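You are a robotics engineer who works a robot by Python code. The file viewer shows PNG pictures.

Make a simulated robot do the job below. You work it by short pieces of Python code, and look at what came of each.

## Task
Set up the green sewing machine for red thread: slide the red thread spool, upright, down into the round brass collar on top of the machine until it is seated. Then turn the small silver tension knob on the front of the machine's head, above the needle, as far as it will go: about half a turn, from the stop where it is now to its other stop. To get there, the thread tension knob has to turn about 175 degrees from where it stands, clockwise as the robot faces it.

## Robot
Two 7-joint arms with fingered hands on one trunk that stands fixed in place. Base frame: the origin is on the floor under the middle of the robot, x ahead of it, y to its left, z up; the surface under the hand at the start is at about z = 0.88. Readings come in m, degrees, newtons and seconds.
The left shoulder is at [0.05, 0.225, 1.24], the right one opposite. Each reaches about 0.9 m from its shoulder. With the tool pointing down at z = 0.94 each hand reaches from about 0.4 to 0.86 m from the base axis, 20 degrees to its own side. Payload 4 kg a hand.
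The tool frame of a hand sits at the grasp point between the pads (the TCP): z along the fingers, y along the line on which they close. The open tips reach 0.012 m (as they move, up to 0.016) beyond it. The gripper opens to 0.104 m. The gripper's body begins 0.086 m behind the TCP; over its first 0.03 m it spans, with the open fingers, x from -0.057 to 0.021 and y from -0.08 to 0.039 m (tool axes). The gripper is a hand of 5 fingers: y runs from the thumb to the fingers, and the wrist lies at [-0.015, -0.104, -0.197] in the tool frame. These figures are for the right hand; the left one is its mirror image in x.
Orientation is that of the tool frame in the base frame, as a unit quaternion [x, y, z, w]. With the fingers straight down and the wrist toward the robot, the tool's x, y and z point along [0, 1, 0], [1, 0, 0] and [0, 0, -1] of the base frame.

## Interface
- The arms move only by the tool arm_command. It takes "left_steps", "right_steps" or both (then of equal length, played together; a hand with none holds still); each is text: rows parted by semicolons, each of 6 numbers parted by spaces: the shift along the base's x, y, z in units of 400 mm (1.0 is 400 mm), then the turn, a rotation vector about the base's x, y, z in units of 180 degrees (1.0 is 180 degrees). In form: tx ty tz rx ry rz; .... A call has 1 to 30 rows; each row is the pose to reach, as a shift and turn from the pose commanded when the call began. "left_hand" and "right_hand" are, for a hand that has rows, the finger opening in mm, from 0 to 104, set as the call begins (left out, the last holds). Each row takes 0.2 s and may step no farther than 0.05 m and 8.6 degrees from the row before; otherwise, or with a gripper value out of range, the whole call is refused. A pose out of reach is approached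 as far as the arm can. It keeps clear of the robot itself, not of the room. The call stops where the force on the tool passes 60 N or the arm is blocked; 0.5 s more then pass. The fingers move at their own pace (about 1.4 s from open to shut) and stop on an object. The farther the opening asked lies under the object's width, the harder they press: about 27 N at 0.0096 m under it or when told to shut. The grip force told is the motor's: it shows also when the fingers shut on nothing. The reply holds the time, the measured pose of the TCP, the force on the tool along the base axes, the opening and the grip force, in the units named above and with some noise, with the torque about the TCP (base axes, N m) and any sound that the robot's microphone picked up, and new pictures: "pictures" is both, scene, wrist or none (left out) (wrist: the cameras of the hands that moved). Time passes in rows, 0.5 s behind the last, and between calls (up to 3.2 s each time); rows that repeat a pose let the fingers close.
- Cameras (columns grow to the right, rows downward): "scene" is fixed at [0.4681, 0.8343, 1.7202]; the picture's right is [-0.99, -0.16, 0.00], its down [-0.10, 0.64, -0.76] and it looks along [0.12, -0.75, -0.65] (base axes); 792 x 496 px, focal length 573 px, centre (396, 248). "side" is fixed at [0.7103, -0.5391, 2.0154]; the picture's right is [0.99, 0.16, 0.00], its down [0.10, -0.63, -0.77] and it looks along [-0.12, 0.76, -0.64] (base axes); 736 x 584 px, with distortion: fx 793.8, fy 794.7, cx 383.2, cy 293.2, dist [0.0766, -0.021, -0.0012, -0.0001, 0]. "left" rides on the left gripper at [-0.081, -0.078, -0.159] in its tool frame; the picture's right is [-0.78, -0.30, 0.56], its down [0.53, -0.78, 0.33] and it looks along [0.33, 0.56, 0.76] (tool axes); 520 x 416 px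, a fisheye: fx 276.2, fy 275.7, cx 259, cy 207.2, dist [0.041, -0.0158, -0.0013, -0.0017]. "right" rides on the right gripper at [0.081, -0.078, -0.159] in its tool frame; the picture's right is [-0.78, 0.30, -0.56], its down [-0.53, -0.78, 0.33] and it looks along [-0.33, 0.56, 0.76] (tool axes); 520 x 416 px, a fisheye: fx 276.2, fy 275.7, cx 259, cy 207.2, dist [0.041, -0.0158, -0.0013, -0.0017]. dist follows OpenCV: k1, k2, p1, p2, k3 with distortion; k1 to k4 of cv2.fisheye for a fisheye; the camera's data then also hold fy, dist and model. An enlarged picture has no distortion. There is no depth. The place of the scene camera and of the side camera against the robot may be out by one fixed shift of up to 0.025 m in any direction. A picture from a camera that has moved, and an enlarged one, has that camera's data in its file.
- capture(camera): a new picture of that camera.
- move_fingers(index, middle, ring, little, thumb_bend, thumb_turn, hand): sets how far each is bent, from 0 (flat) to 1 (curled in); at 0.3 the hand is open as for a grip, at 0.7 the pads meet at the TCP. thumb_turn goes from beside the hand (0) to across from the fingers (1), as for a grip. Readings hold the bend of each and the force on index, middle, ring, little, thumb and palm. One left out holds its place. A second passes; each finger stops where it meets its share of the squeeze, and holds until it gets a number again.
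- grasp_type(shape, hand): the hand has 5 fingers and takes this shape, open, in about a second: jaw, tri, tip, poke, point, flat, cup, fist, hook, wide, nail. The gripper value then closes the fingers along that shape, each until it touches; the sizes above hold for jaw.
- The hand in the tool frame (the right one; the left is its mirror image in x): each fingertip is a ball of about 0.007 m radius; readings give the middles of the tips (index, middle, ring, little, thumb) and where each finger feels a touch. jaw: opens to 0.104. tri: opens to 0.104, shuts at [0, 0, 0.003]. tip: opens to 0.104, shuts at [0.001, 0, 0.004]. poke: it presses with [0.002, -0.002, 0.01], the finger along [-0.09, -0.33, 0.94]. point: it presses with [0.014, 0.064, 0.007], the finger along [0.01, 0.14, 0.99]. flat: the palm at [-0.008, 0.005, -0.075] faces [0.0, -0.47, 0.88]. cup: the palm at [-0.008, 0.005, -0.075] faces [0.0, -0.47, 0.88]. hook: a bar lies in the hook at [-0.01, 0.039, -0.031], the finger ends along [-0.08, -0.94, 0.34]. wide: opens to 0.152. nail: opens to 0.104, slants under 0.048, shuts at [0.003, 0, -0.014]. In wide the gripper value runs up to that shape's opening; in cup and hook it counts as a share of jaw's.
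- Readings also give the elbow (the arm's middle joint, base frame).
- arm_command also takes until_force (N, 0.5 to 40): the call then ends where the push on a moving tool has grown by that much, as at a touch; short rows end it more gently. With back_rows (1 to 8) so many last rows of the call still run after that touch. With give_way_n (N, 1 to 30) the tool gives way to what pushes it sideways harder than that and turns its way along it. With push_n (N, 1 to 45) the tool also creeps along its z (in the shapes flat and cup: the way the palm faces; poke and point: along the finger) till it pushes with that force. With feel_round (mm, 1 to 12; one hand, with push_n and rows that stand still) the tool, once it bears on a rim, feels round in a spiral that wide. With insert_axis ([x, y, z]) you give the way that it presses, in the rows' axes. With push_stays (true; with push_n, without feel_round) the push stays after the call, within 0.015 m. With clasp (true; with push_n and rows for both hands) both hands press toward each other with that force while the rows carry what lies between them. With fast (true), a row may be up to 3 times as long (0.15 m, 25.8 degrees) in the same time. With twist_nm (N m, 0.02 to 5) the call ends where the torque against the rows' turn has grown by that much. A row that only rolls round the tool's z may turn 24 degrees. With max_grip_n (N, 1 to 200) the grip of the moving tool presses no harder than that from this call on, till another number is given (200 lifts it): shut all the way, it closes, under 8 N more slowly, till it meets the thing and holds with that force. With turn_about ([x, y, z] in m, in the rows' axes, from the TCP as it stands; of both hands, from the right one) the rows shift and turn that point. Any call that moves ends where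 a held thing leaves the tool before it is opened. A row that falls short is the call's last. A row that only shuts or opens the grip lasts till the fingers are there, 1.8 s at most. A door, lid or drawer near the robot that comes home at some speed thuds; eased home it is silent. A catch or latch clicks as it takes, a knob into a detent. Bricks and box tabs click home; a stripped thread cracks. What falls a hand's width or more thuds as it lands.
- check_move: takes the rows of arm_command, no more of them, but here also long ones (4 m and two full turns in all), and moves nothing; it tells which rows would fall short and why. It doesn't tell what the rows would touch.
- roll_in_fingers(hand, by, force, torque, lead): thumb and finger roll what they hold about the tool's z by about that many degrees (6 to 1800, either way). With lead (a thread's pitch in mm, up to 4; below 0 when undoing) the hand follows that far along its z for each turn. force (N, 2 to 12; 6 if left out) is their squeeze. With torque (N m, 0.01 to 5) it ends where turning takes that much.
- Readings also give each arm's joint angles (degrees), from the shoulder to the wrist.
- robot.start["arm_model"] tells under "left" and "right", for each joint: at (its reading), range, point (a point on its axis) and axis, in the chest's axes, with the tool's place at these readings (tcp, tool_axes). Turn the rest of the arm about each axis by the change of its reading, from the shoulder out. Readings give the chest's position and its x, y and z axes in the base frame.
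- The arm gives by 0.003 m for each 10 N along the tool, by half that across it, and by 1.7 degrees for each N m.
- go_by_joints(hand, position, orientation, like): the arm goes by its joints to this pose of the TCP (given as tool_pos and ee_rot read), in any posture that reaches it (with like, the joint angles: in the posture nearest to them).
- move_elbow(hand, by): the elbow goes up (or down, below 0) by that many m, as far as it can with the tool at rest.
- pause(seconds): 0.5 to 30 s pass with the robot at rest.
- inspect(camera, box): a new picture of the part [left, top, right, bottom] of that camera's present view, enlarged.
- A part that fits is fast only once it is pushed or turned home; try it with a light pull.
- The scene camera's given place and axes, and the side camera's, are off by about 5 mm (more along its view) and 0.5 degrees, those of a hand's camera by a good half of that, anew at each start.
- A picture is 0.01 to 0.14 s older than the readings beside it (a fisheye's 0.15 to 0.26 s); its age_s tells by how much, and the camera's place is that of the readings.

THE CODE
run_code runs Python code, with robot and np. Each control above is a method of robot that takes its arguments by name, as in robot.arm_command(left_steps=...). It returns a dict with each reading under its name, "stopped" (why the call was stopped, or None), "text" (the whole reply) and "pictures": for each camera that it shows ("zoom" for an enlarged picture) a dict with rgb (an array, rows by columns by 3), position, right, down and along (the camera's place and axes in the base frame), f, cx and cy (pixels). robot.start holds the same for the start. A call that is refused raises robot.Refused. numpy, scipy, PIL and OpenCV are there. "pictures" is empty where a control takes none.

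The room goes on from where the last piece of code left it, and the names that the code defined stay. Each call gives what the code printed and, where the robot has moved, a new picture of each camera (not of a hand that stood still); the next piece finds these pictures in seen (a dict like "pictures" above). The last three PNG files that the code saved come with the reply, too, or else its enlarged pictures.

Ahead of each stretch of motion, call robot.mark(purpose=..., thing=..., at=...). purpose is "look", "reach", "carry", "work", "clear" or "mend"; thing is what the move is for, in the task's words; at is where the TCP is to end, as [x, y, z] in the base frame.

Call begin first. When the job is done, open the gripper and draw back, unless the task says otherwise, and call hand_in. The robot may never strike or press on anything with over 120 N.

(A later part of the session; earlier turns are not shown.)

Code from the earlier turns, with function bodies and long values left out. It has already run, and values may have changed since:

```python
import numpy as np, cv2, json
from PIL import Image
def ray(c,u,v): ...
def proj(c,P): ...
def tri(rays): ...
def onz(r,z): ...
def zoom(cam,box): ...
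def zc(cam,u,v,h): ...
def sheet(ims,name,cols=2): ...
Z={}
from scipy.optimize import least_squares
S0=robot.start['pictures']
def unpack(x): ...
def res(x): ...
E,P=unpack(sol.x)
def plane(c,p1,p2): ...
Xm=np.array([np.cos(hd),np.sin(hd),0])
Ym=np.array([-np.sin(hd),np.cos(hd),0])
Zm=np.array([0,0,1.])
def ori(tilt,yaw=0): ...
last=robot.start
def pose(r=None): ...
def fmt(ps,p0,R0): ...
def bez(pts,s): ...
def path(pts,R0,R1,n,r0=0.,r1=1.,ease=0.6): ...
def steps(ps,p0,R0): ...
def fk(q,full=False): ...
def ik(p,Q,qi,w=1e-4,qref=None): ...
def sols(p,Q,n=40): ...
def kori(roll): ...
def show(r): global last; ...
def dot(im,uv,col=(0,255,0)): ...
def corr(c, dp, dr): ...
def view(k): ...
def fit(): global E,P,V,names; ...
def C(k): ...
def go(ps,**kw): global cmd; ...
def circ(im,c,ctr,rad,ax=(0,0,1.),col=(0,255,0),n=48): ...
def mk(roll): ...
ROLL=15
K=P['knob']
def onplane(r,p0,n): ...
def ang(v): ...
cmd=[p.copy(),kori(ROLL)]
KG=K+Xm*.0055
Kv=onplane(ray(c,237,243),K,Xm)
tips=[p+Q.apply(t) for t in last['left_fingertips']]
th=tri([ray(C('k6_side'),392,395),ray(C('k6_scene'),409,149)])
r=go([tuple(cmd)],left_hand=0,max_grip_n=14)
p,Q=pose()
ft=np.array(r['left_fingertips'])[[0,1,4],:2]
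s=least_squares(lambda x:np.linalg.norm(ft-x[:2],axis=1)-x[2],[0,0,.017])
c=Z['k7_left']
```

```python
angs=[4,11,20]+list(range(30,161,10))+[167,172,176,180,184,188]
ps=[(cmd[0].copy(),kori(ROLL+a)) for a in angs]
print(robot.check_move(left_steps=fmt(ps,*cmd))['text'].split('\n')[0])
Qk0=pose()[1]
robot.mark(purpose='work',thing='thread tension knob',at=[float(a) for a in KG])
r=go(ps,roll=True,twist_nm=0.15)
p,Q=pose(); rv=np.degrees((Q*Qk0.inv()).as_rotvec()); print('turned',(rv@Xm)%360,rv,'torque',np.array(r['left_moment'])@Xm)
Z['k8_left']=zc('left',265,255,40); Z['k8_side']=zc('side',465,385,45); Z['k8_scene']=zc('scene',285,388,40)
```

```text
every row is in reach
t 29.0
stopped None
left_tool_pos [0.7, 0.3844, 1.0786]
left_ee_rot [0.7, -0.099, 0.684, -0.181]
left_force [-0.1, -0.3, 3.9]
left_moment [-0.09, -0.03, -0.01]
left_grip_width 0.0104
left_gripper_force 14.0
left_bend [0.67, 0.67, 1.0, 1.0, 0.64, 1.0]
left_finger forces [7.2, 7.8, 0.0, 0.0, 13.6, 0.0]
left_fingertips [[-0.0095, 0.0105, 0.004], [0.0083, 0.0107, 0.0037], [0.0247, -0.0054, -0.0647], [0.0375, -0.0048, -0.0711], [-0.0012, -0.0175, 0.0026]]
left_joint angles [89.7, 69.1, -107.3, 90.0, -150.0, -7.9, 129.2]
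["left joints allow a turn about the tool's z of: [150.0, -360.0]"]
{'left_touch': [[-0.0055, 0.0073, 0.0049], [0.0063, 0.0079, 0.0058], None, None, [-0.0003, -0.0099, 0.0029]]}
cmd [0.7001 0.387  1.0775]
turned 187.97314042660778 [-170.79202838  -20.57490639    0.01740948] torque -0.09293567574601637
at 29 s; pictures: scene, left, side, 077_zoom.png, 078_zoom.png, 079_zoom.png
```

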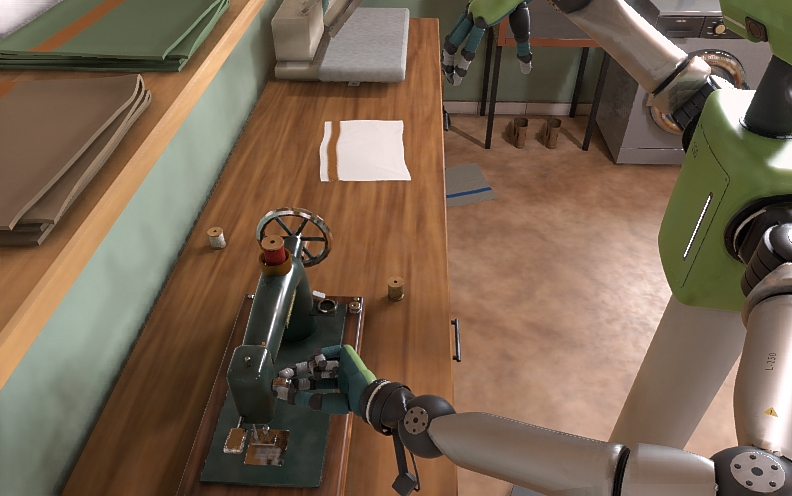

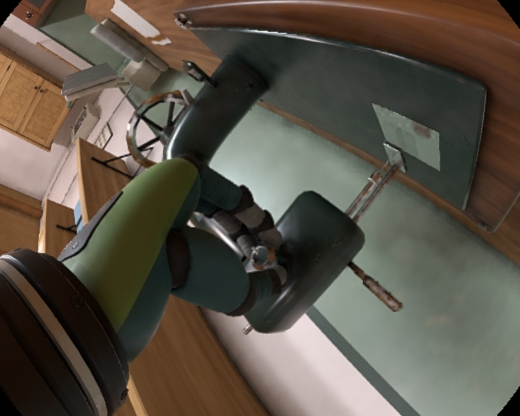

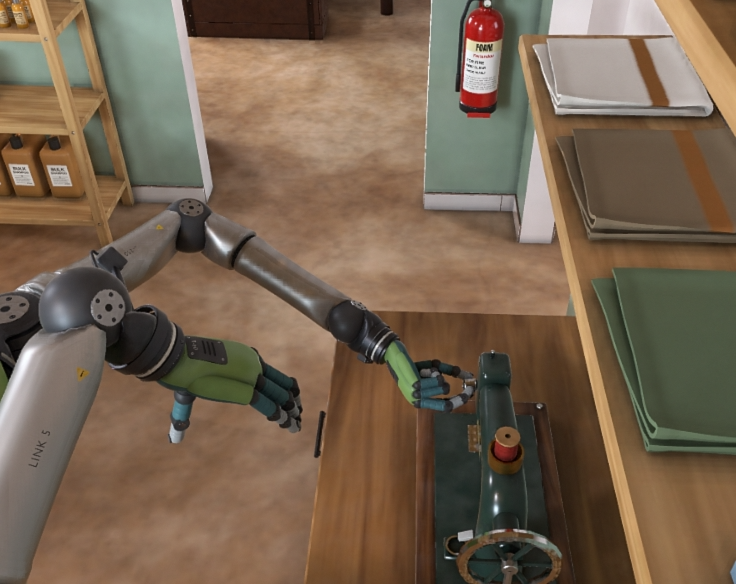

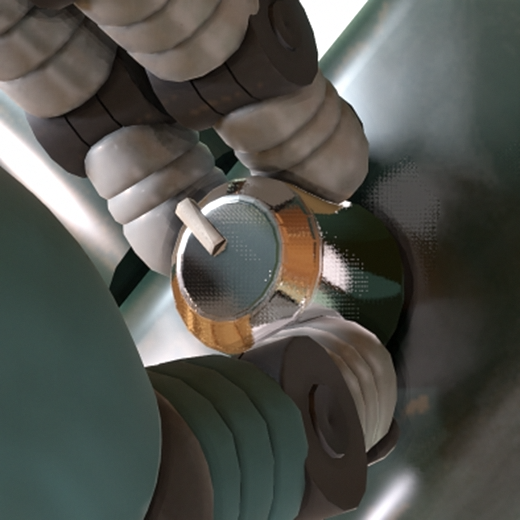

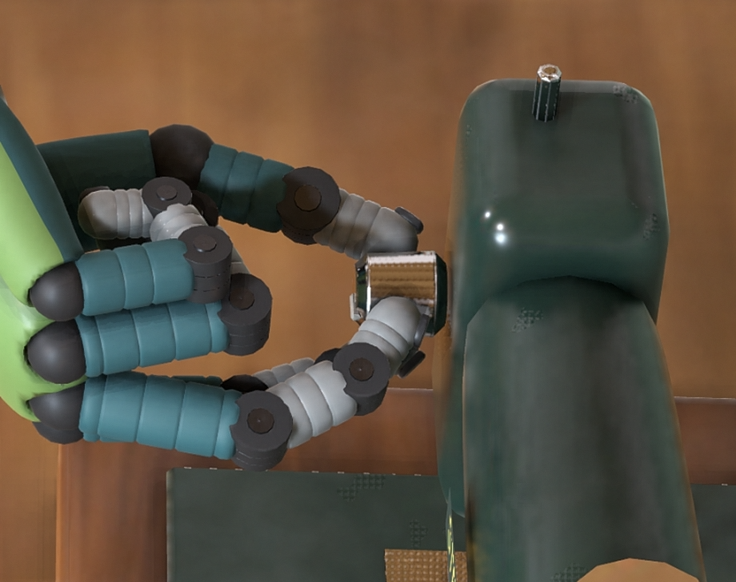

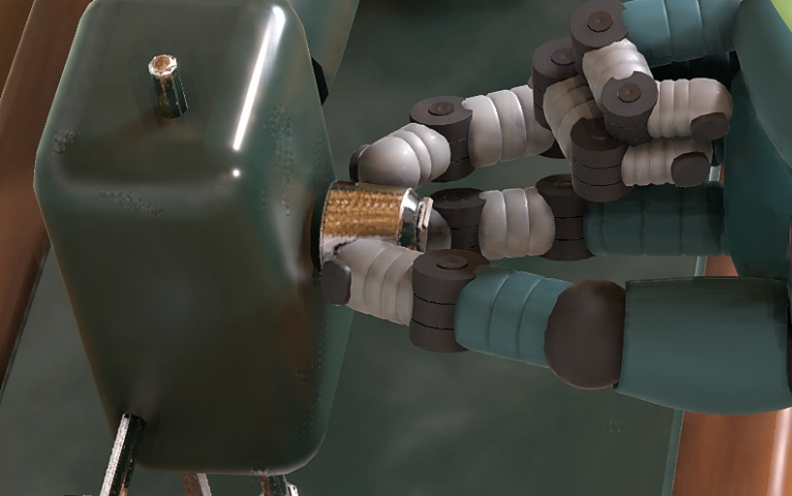

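```python
Z['kk8_left']=zc('left',259,252,16)
def rect(k,ctr,s=0.00005,n=480):
    c=C(k); g=(np.arange(n)-n/2)*s
    W=ctr[None,None]-g[None,:,None]*Ym-g[:,None,None]*Zm
    d=W-c['position']; zz=d@c['along']
    return cv2.remap(Z[k]['rgb'],(c['f']*(d@c['right'])/zz+c['cx']).astype('f4'),(c['f']*(d@c['down'])/zz+c['cy']).astype('f4'),cv2.INTER_CUBIC)
ims=[]
for k,uv in [('k5_left',(206,266)),('k7_left',(231,248)),('k8_left',(229,256))]:
    ctr=onplane(ray(C(k),*uv),K,Xm)-Xm*.0018; im=rect(k,ctr); cv2.line(im,(0,240),(479,240),(0,255,0),1); ims.append(im)
sheet(ims,'a.png',3)
Image.fromarray(Z['kk8_left']['rgb']).save('b.png')
```

```text
at 29 s; pictures: a.png, b.png
```

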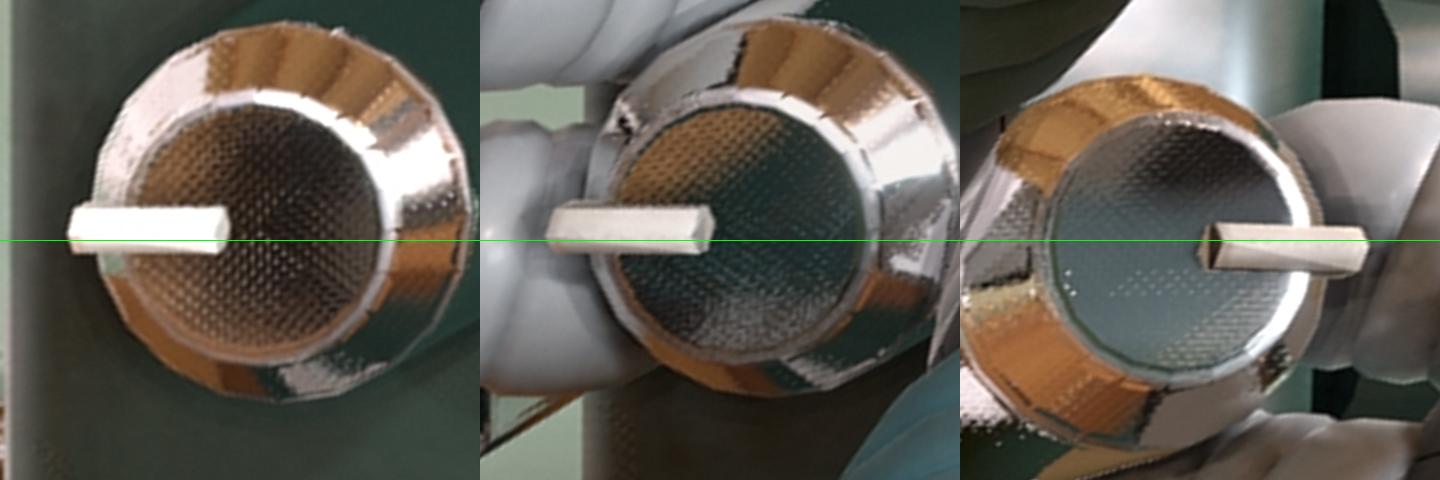

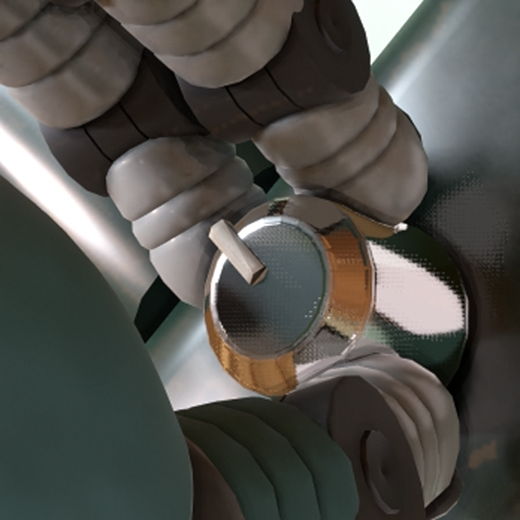

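```python
ps=[(cmd[0].copy(),kori(ROLL+a)) for a in [190,192,194,196,198]]
print(robot.check_move(left_steps=fmt(ps,*cmd))['text'].split('\n')[0])
r=go(ps,roll=True,twist_nm=0.07)
p,Q=pose(); rv=np.degrees((Q*Qk0.inv()).as_rotvec()); print('turned',(rv@Xm)%360,'torque',np.array(r['left_moment'])@Xm)
Z['k9_left']=zc('left',265,255,40)
ims=[]
for k,uv in [('k8_left',(229,256)),('k9_left',(229,256))]:
    ctr=onplane(ray(C(k),*uv),K,Xm)-Xm*.0018; im=rect(k,ctr); cv2.line(im,(0,240),(479,240),(0,255,0),1); ims.append(im)
sheet(ims,'a.png',2)
```

```text
every row is in reach
t 30.6
stopped None
left_tool_pos [0.6997, 0.3847, 1.0783]
left_ee_rot [0.69, -0.159, 0.665, -0.238]
left_force [0.6, 0.0, 0.0]
left_moment [-0.1, 0.0, -0.07]
left_grip_width 0.0109
left_gripper_force 14.3
left_bend [0.66, 0.67, 1.0, 1.0, 0.63, 1.0]
left_finger forces [6.7, 10.2, 0.0, 0.1, 13.8, 0.1]
left_fingertips [[-0.0095, 0.0105, 0.004], [0.0098, 0.0114, 0.0039], [0.0248, -0.004, -0.0657], [0.0375, -0.0048, -0.0711], [-0.0016, -0.0168, 0.0041]]
left_joint angles [102.8, 67.0, -122.4, 91.6, -149.6, -3.6, 126.0]
["left joints allow a turn about the tool's z of: [140.0, -360.0]"]
{'left_touch': [[-0.005, 0.0082, 0.0054], [0.0055, 0.0079, 0.0059], None, None, [-0.0012, -0.0101, 0.0028]]}
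cmd [0.7001 0.387  1.0775]
turned 197.7704151147416 torque -0.09928618030717182
at 31 s; pictures: scene, left, side, a.png
```

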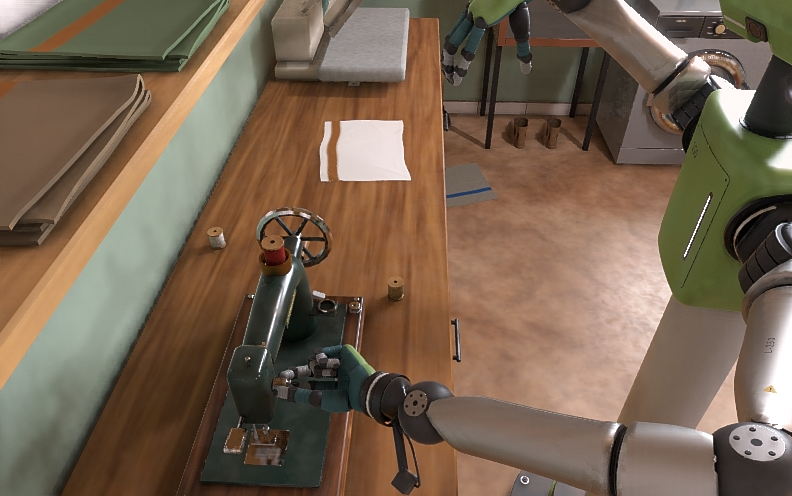

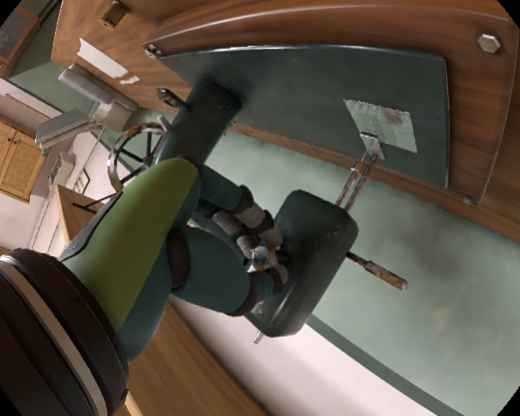

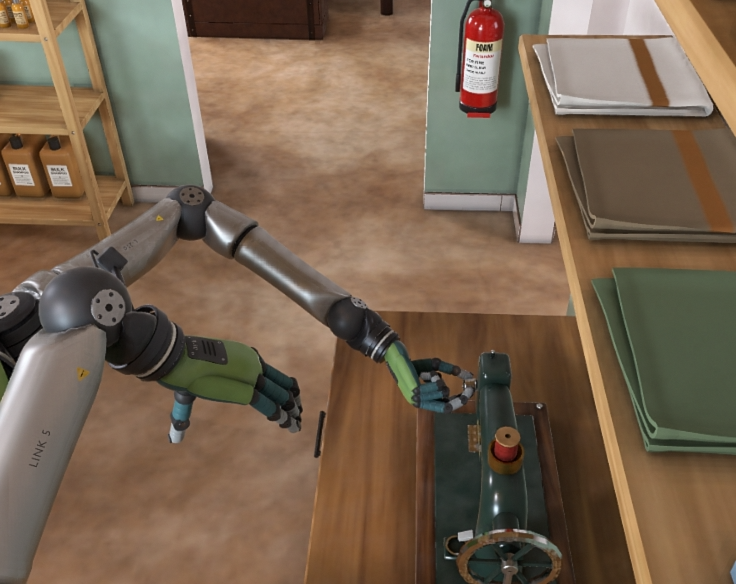

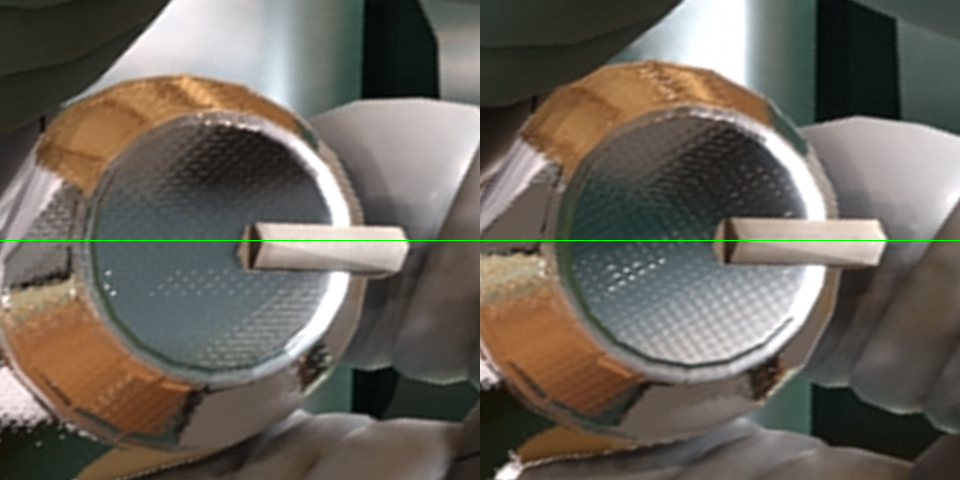

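```python
END=cmd[0]-Xm*.14+[0,0,.02]
ps=path([cmd[0],cmd[0]-Xm*.08,END],cmd[1],cmd[1],8)
chk=robot.check_move(left_steps=fmt(ps,*cmd))['text'].split('\n')[0]; print(chk); assert 'every row' in chk
robot.mark(purpose='clear',thing='thread tension knob',at=[float(a) for a in END])
r=go([tuple(cmd)],left_hand=44)
assert r['left_grip_width']>0.035
r=go(ps,left_hand=90)
Z['f10_left']=robot.capture(camera='left')['pictures']['left']
u=proj(C('f10_left'),K); Z['k10_left']=zc('left',u[0],u[1],22)
Z['k10_scene']=zc('scene',275,385,35); Z['k10_side']=zc('side',475,380,40)
u=proj(C('f_side'),P['collar']+[0,0,.01]); Z['h10_side']=zc('side',u[0],u[1],45)
u=proj(C('f_scene'),P['collar']+[0,0,.01]); Z['h10_scene']=zc('scene',u[0],u[1],40)
im=rect('k10_left',K,s=0.0001); cv2.line(im,(0,240),(479,240),(0,255,0),1)
sheet([im,Z['k10_side']['rgb']],'a.png'); sheet([Z['h10_side']['rgb'],Z['h10_scene']['rgb']],'b.png')
A=S0['scene']['rgb']; B=robot.capture(camera='scene')['pictures']['scene']['rgb']
sheet([A[100:496,150:480],B[100:496,150:480]],'c.png')
```

```text
every row is in reach
t 32.1
stopped None
left_tool_pos [0.6997, 0.3846, 1.0783]
left_ee_rot [0.689, -0.161, 0.665, -0.24]
left_force [-1.4, -0.6, -0.8]
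left_moment [0.01, -0.02, 0.0]
left_grip_width 0.0433
left_gripper_force 0.0
left_bend [0.53, 0.53, 0.96, 0.96, 0.53, 1.0]
left_finger forces [0.0, 0.1, 0.0, 0.0, 0.1, 0.1]
left_fingertips [[-0.0089, 0.0291, 0.004], [0.0085, 0.0289, 0.0038], [0.0251, -0.0072, -0.0563], [0.0359, -0.0082, -0.0624], [-0.0002, -0.0307, 0.0034]]
left_joint angles [102.8, 67.0, -122.4, 91.7, -149.7, -3.3, 126.0]
["left joints allow a turn about the tool's z of: [140.0, -360.0]"]
{}
cmd [0.7001 0.387  1.0775]
t 34.1
stopped None
left_tool_pos [0.5605, 0.3697, 1.0988]
left_ee_rot [0.689, -0.161, 0.665, -0.24]
left_force [0.1, 0.5, -0.2]
left_moment [-0.02, 0.01, 0.03]
left_grip_width 0.0919
left_gripper_force 0.1
left_bend [0.35, 0.36, 0.95, 0.96, 0.34, 0.98]
left_finger forces [0.0, 0.0, 0.0, 0.1, 0.1, 0.0]
left_fingertips [[-0.0095, 0.0517, 0.0046], [0.0091, 0.0516, 0.004], [0.0251, -0.0077, -0.0546], [0.0359, -0.0082, -0.0624], [0.0002, -0.0533, 0.0026]]
left_joint angles [104.9, 90.0, -117.9, 120.6, -130.3, 9.8, 97.8]
["left joints allow a turn about the tool's z of: [130.0, 0.0]"]
{}
cmd [0.5611 0.3703 1.0975]
at 34 s; pictures: scene, left, side, a.png, b.png, c.png
```

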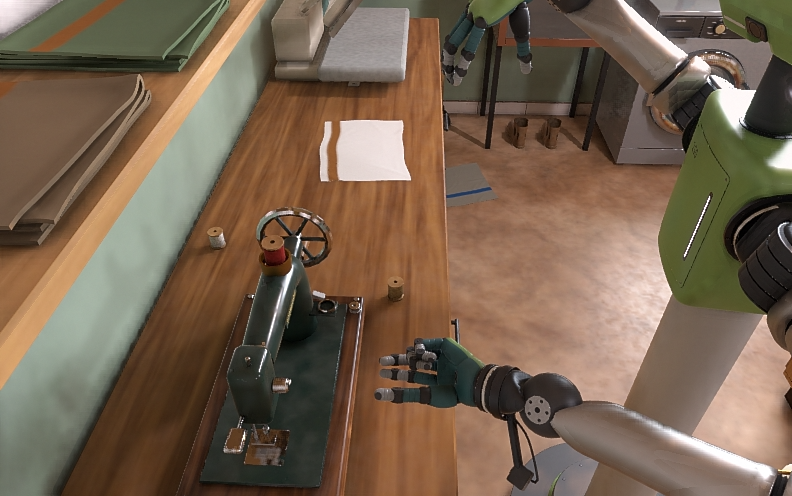

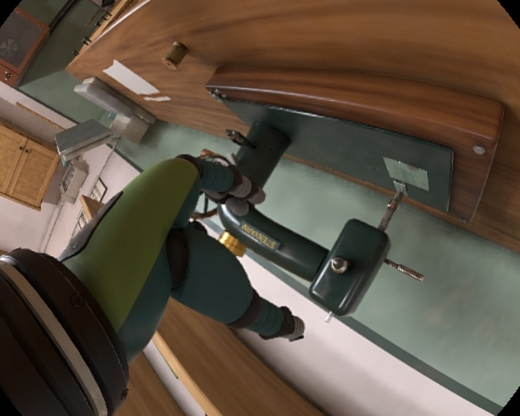

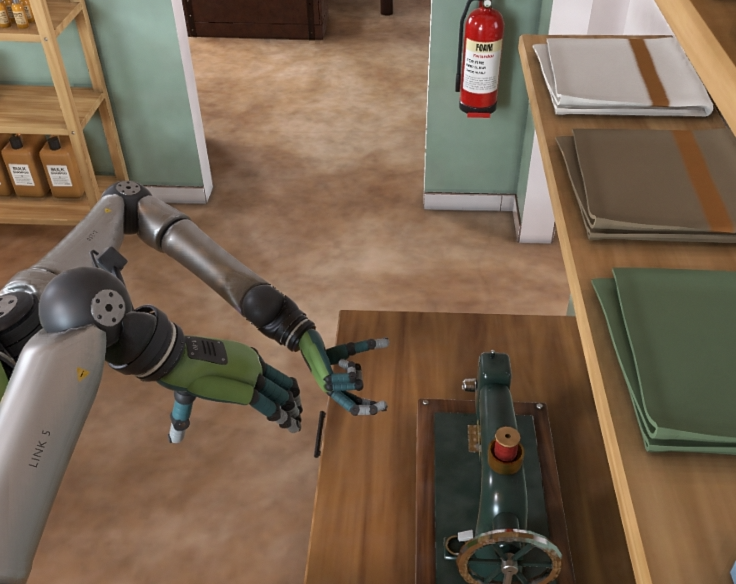

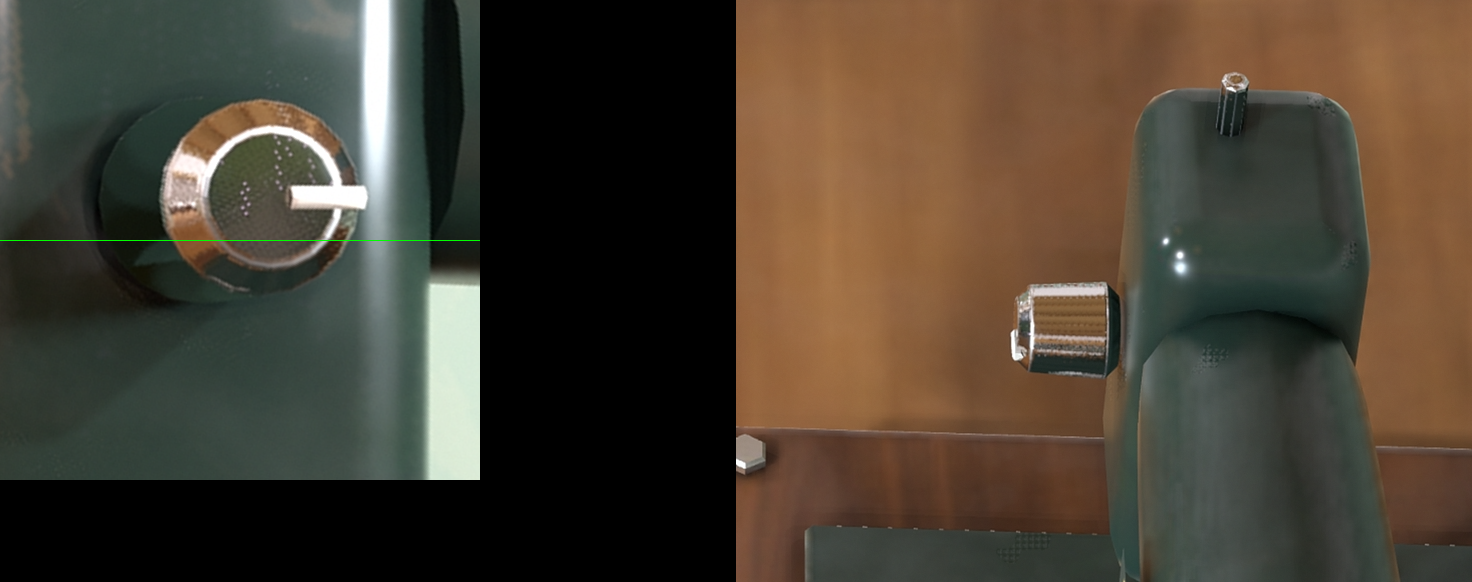

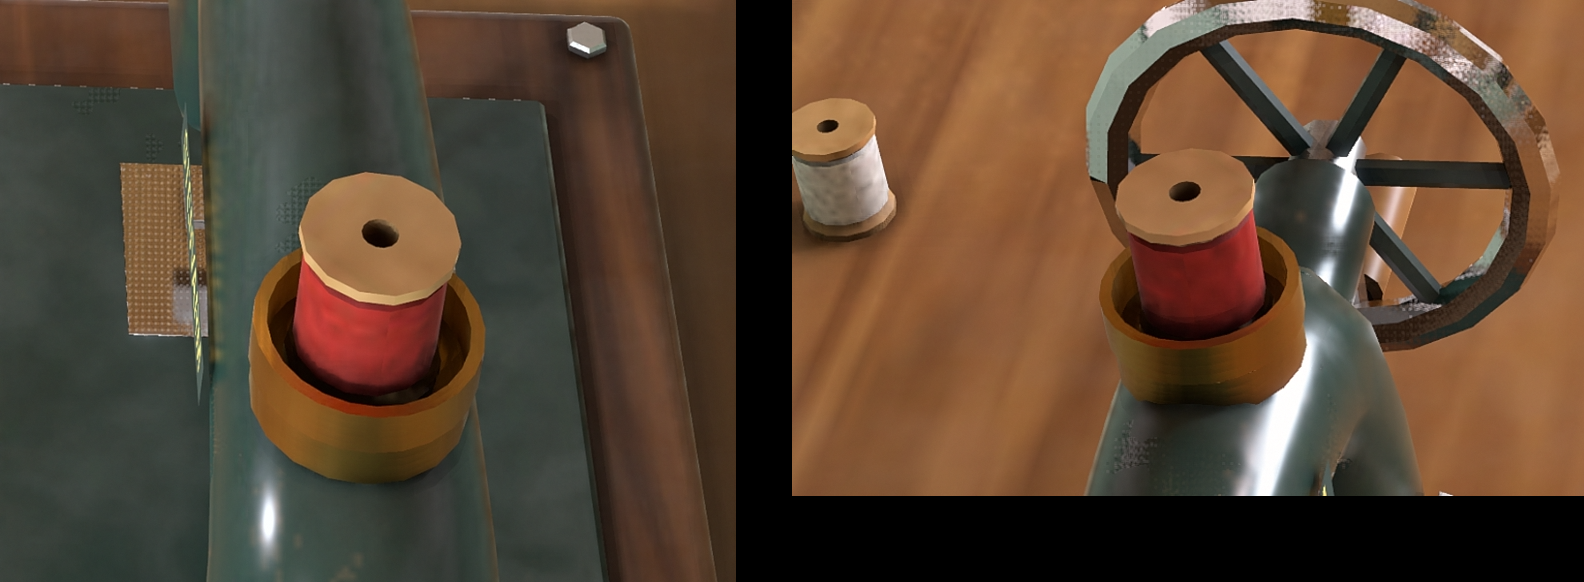

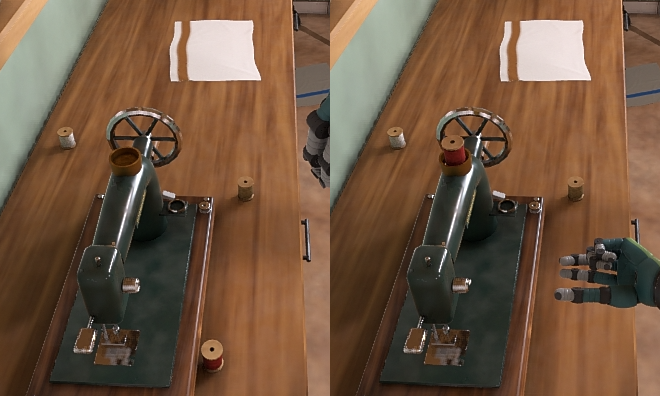

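Request:
hand_in()

```text
Handed in.
```

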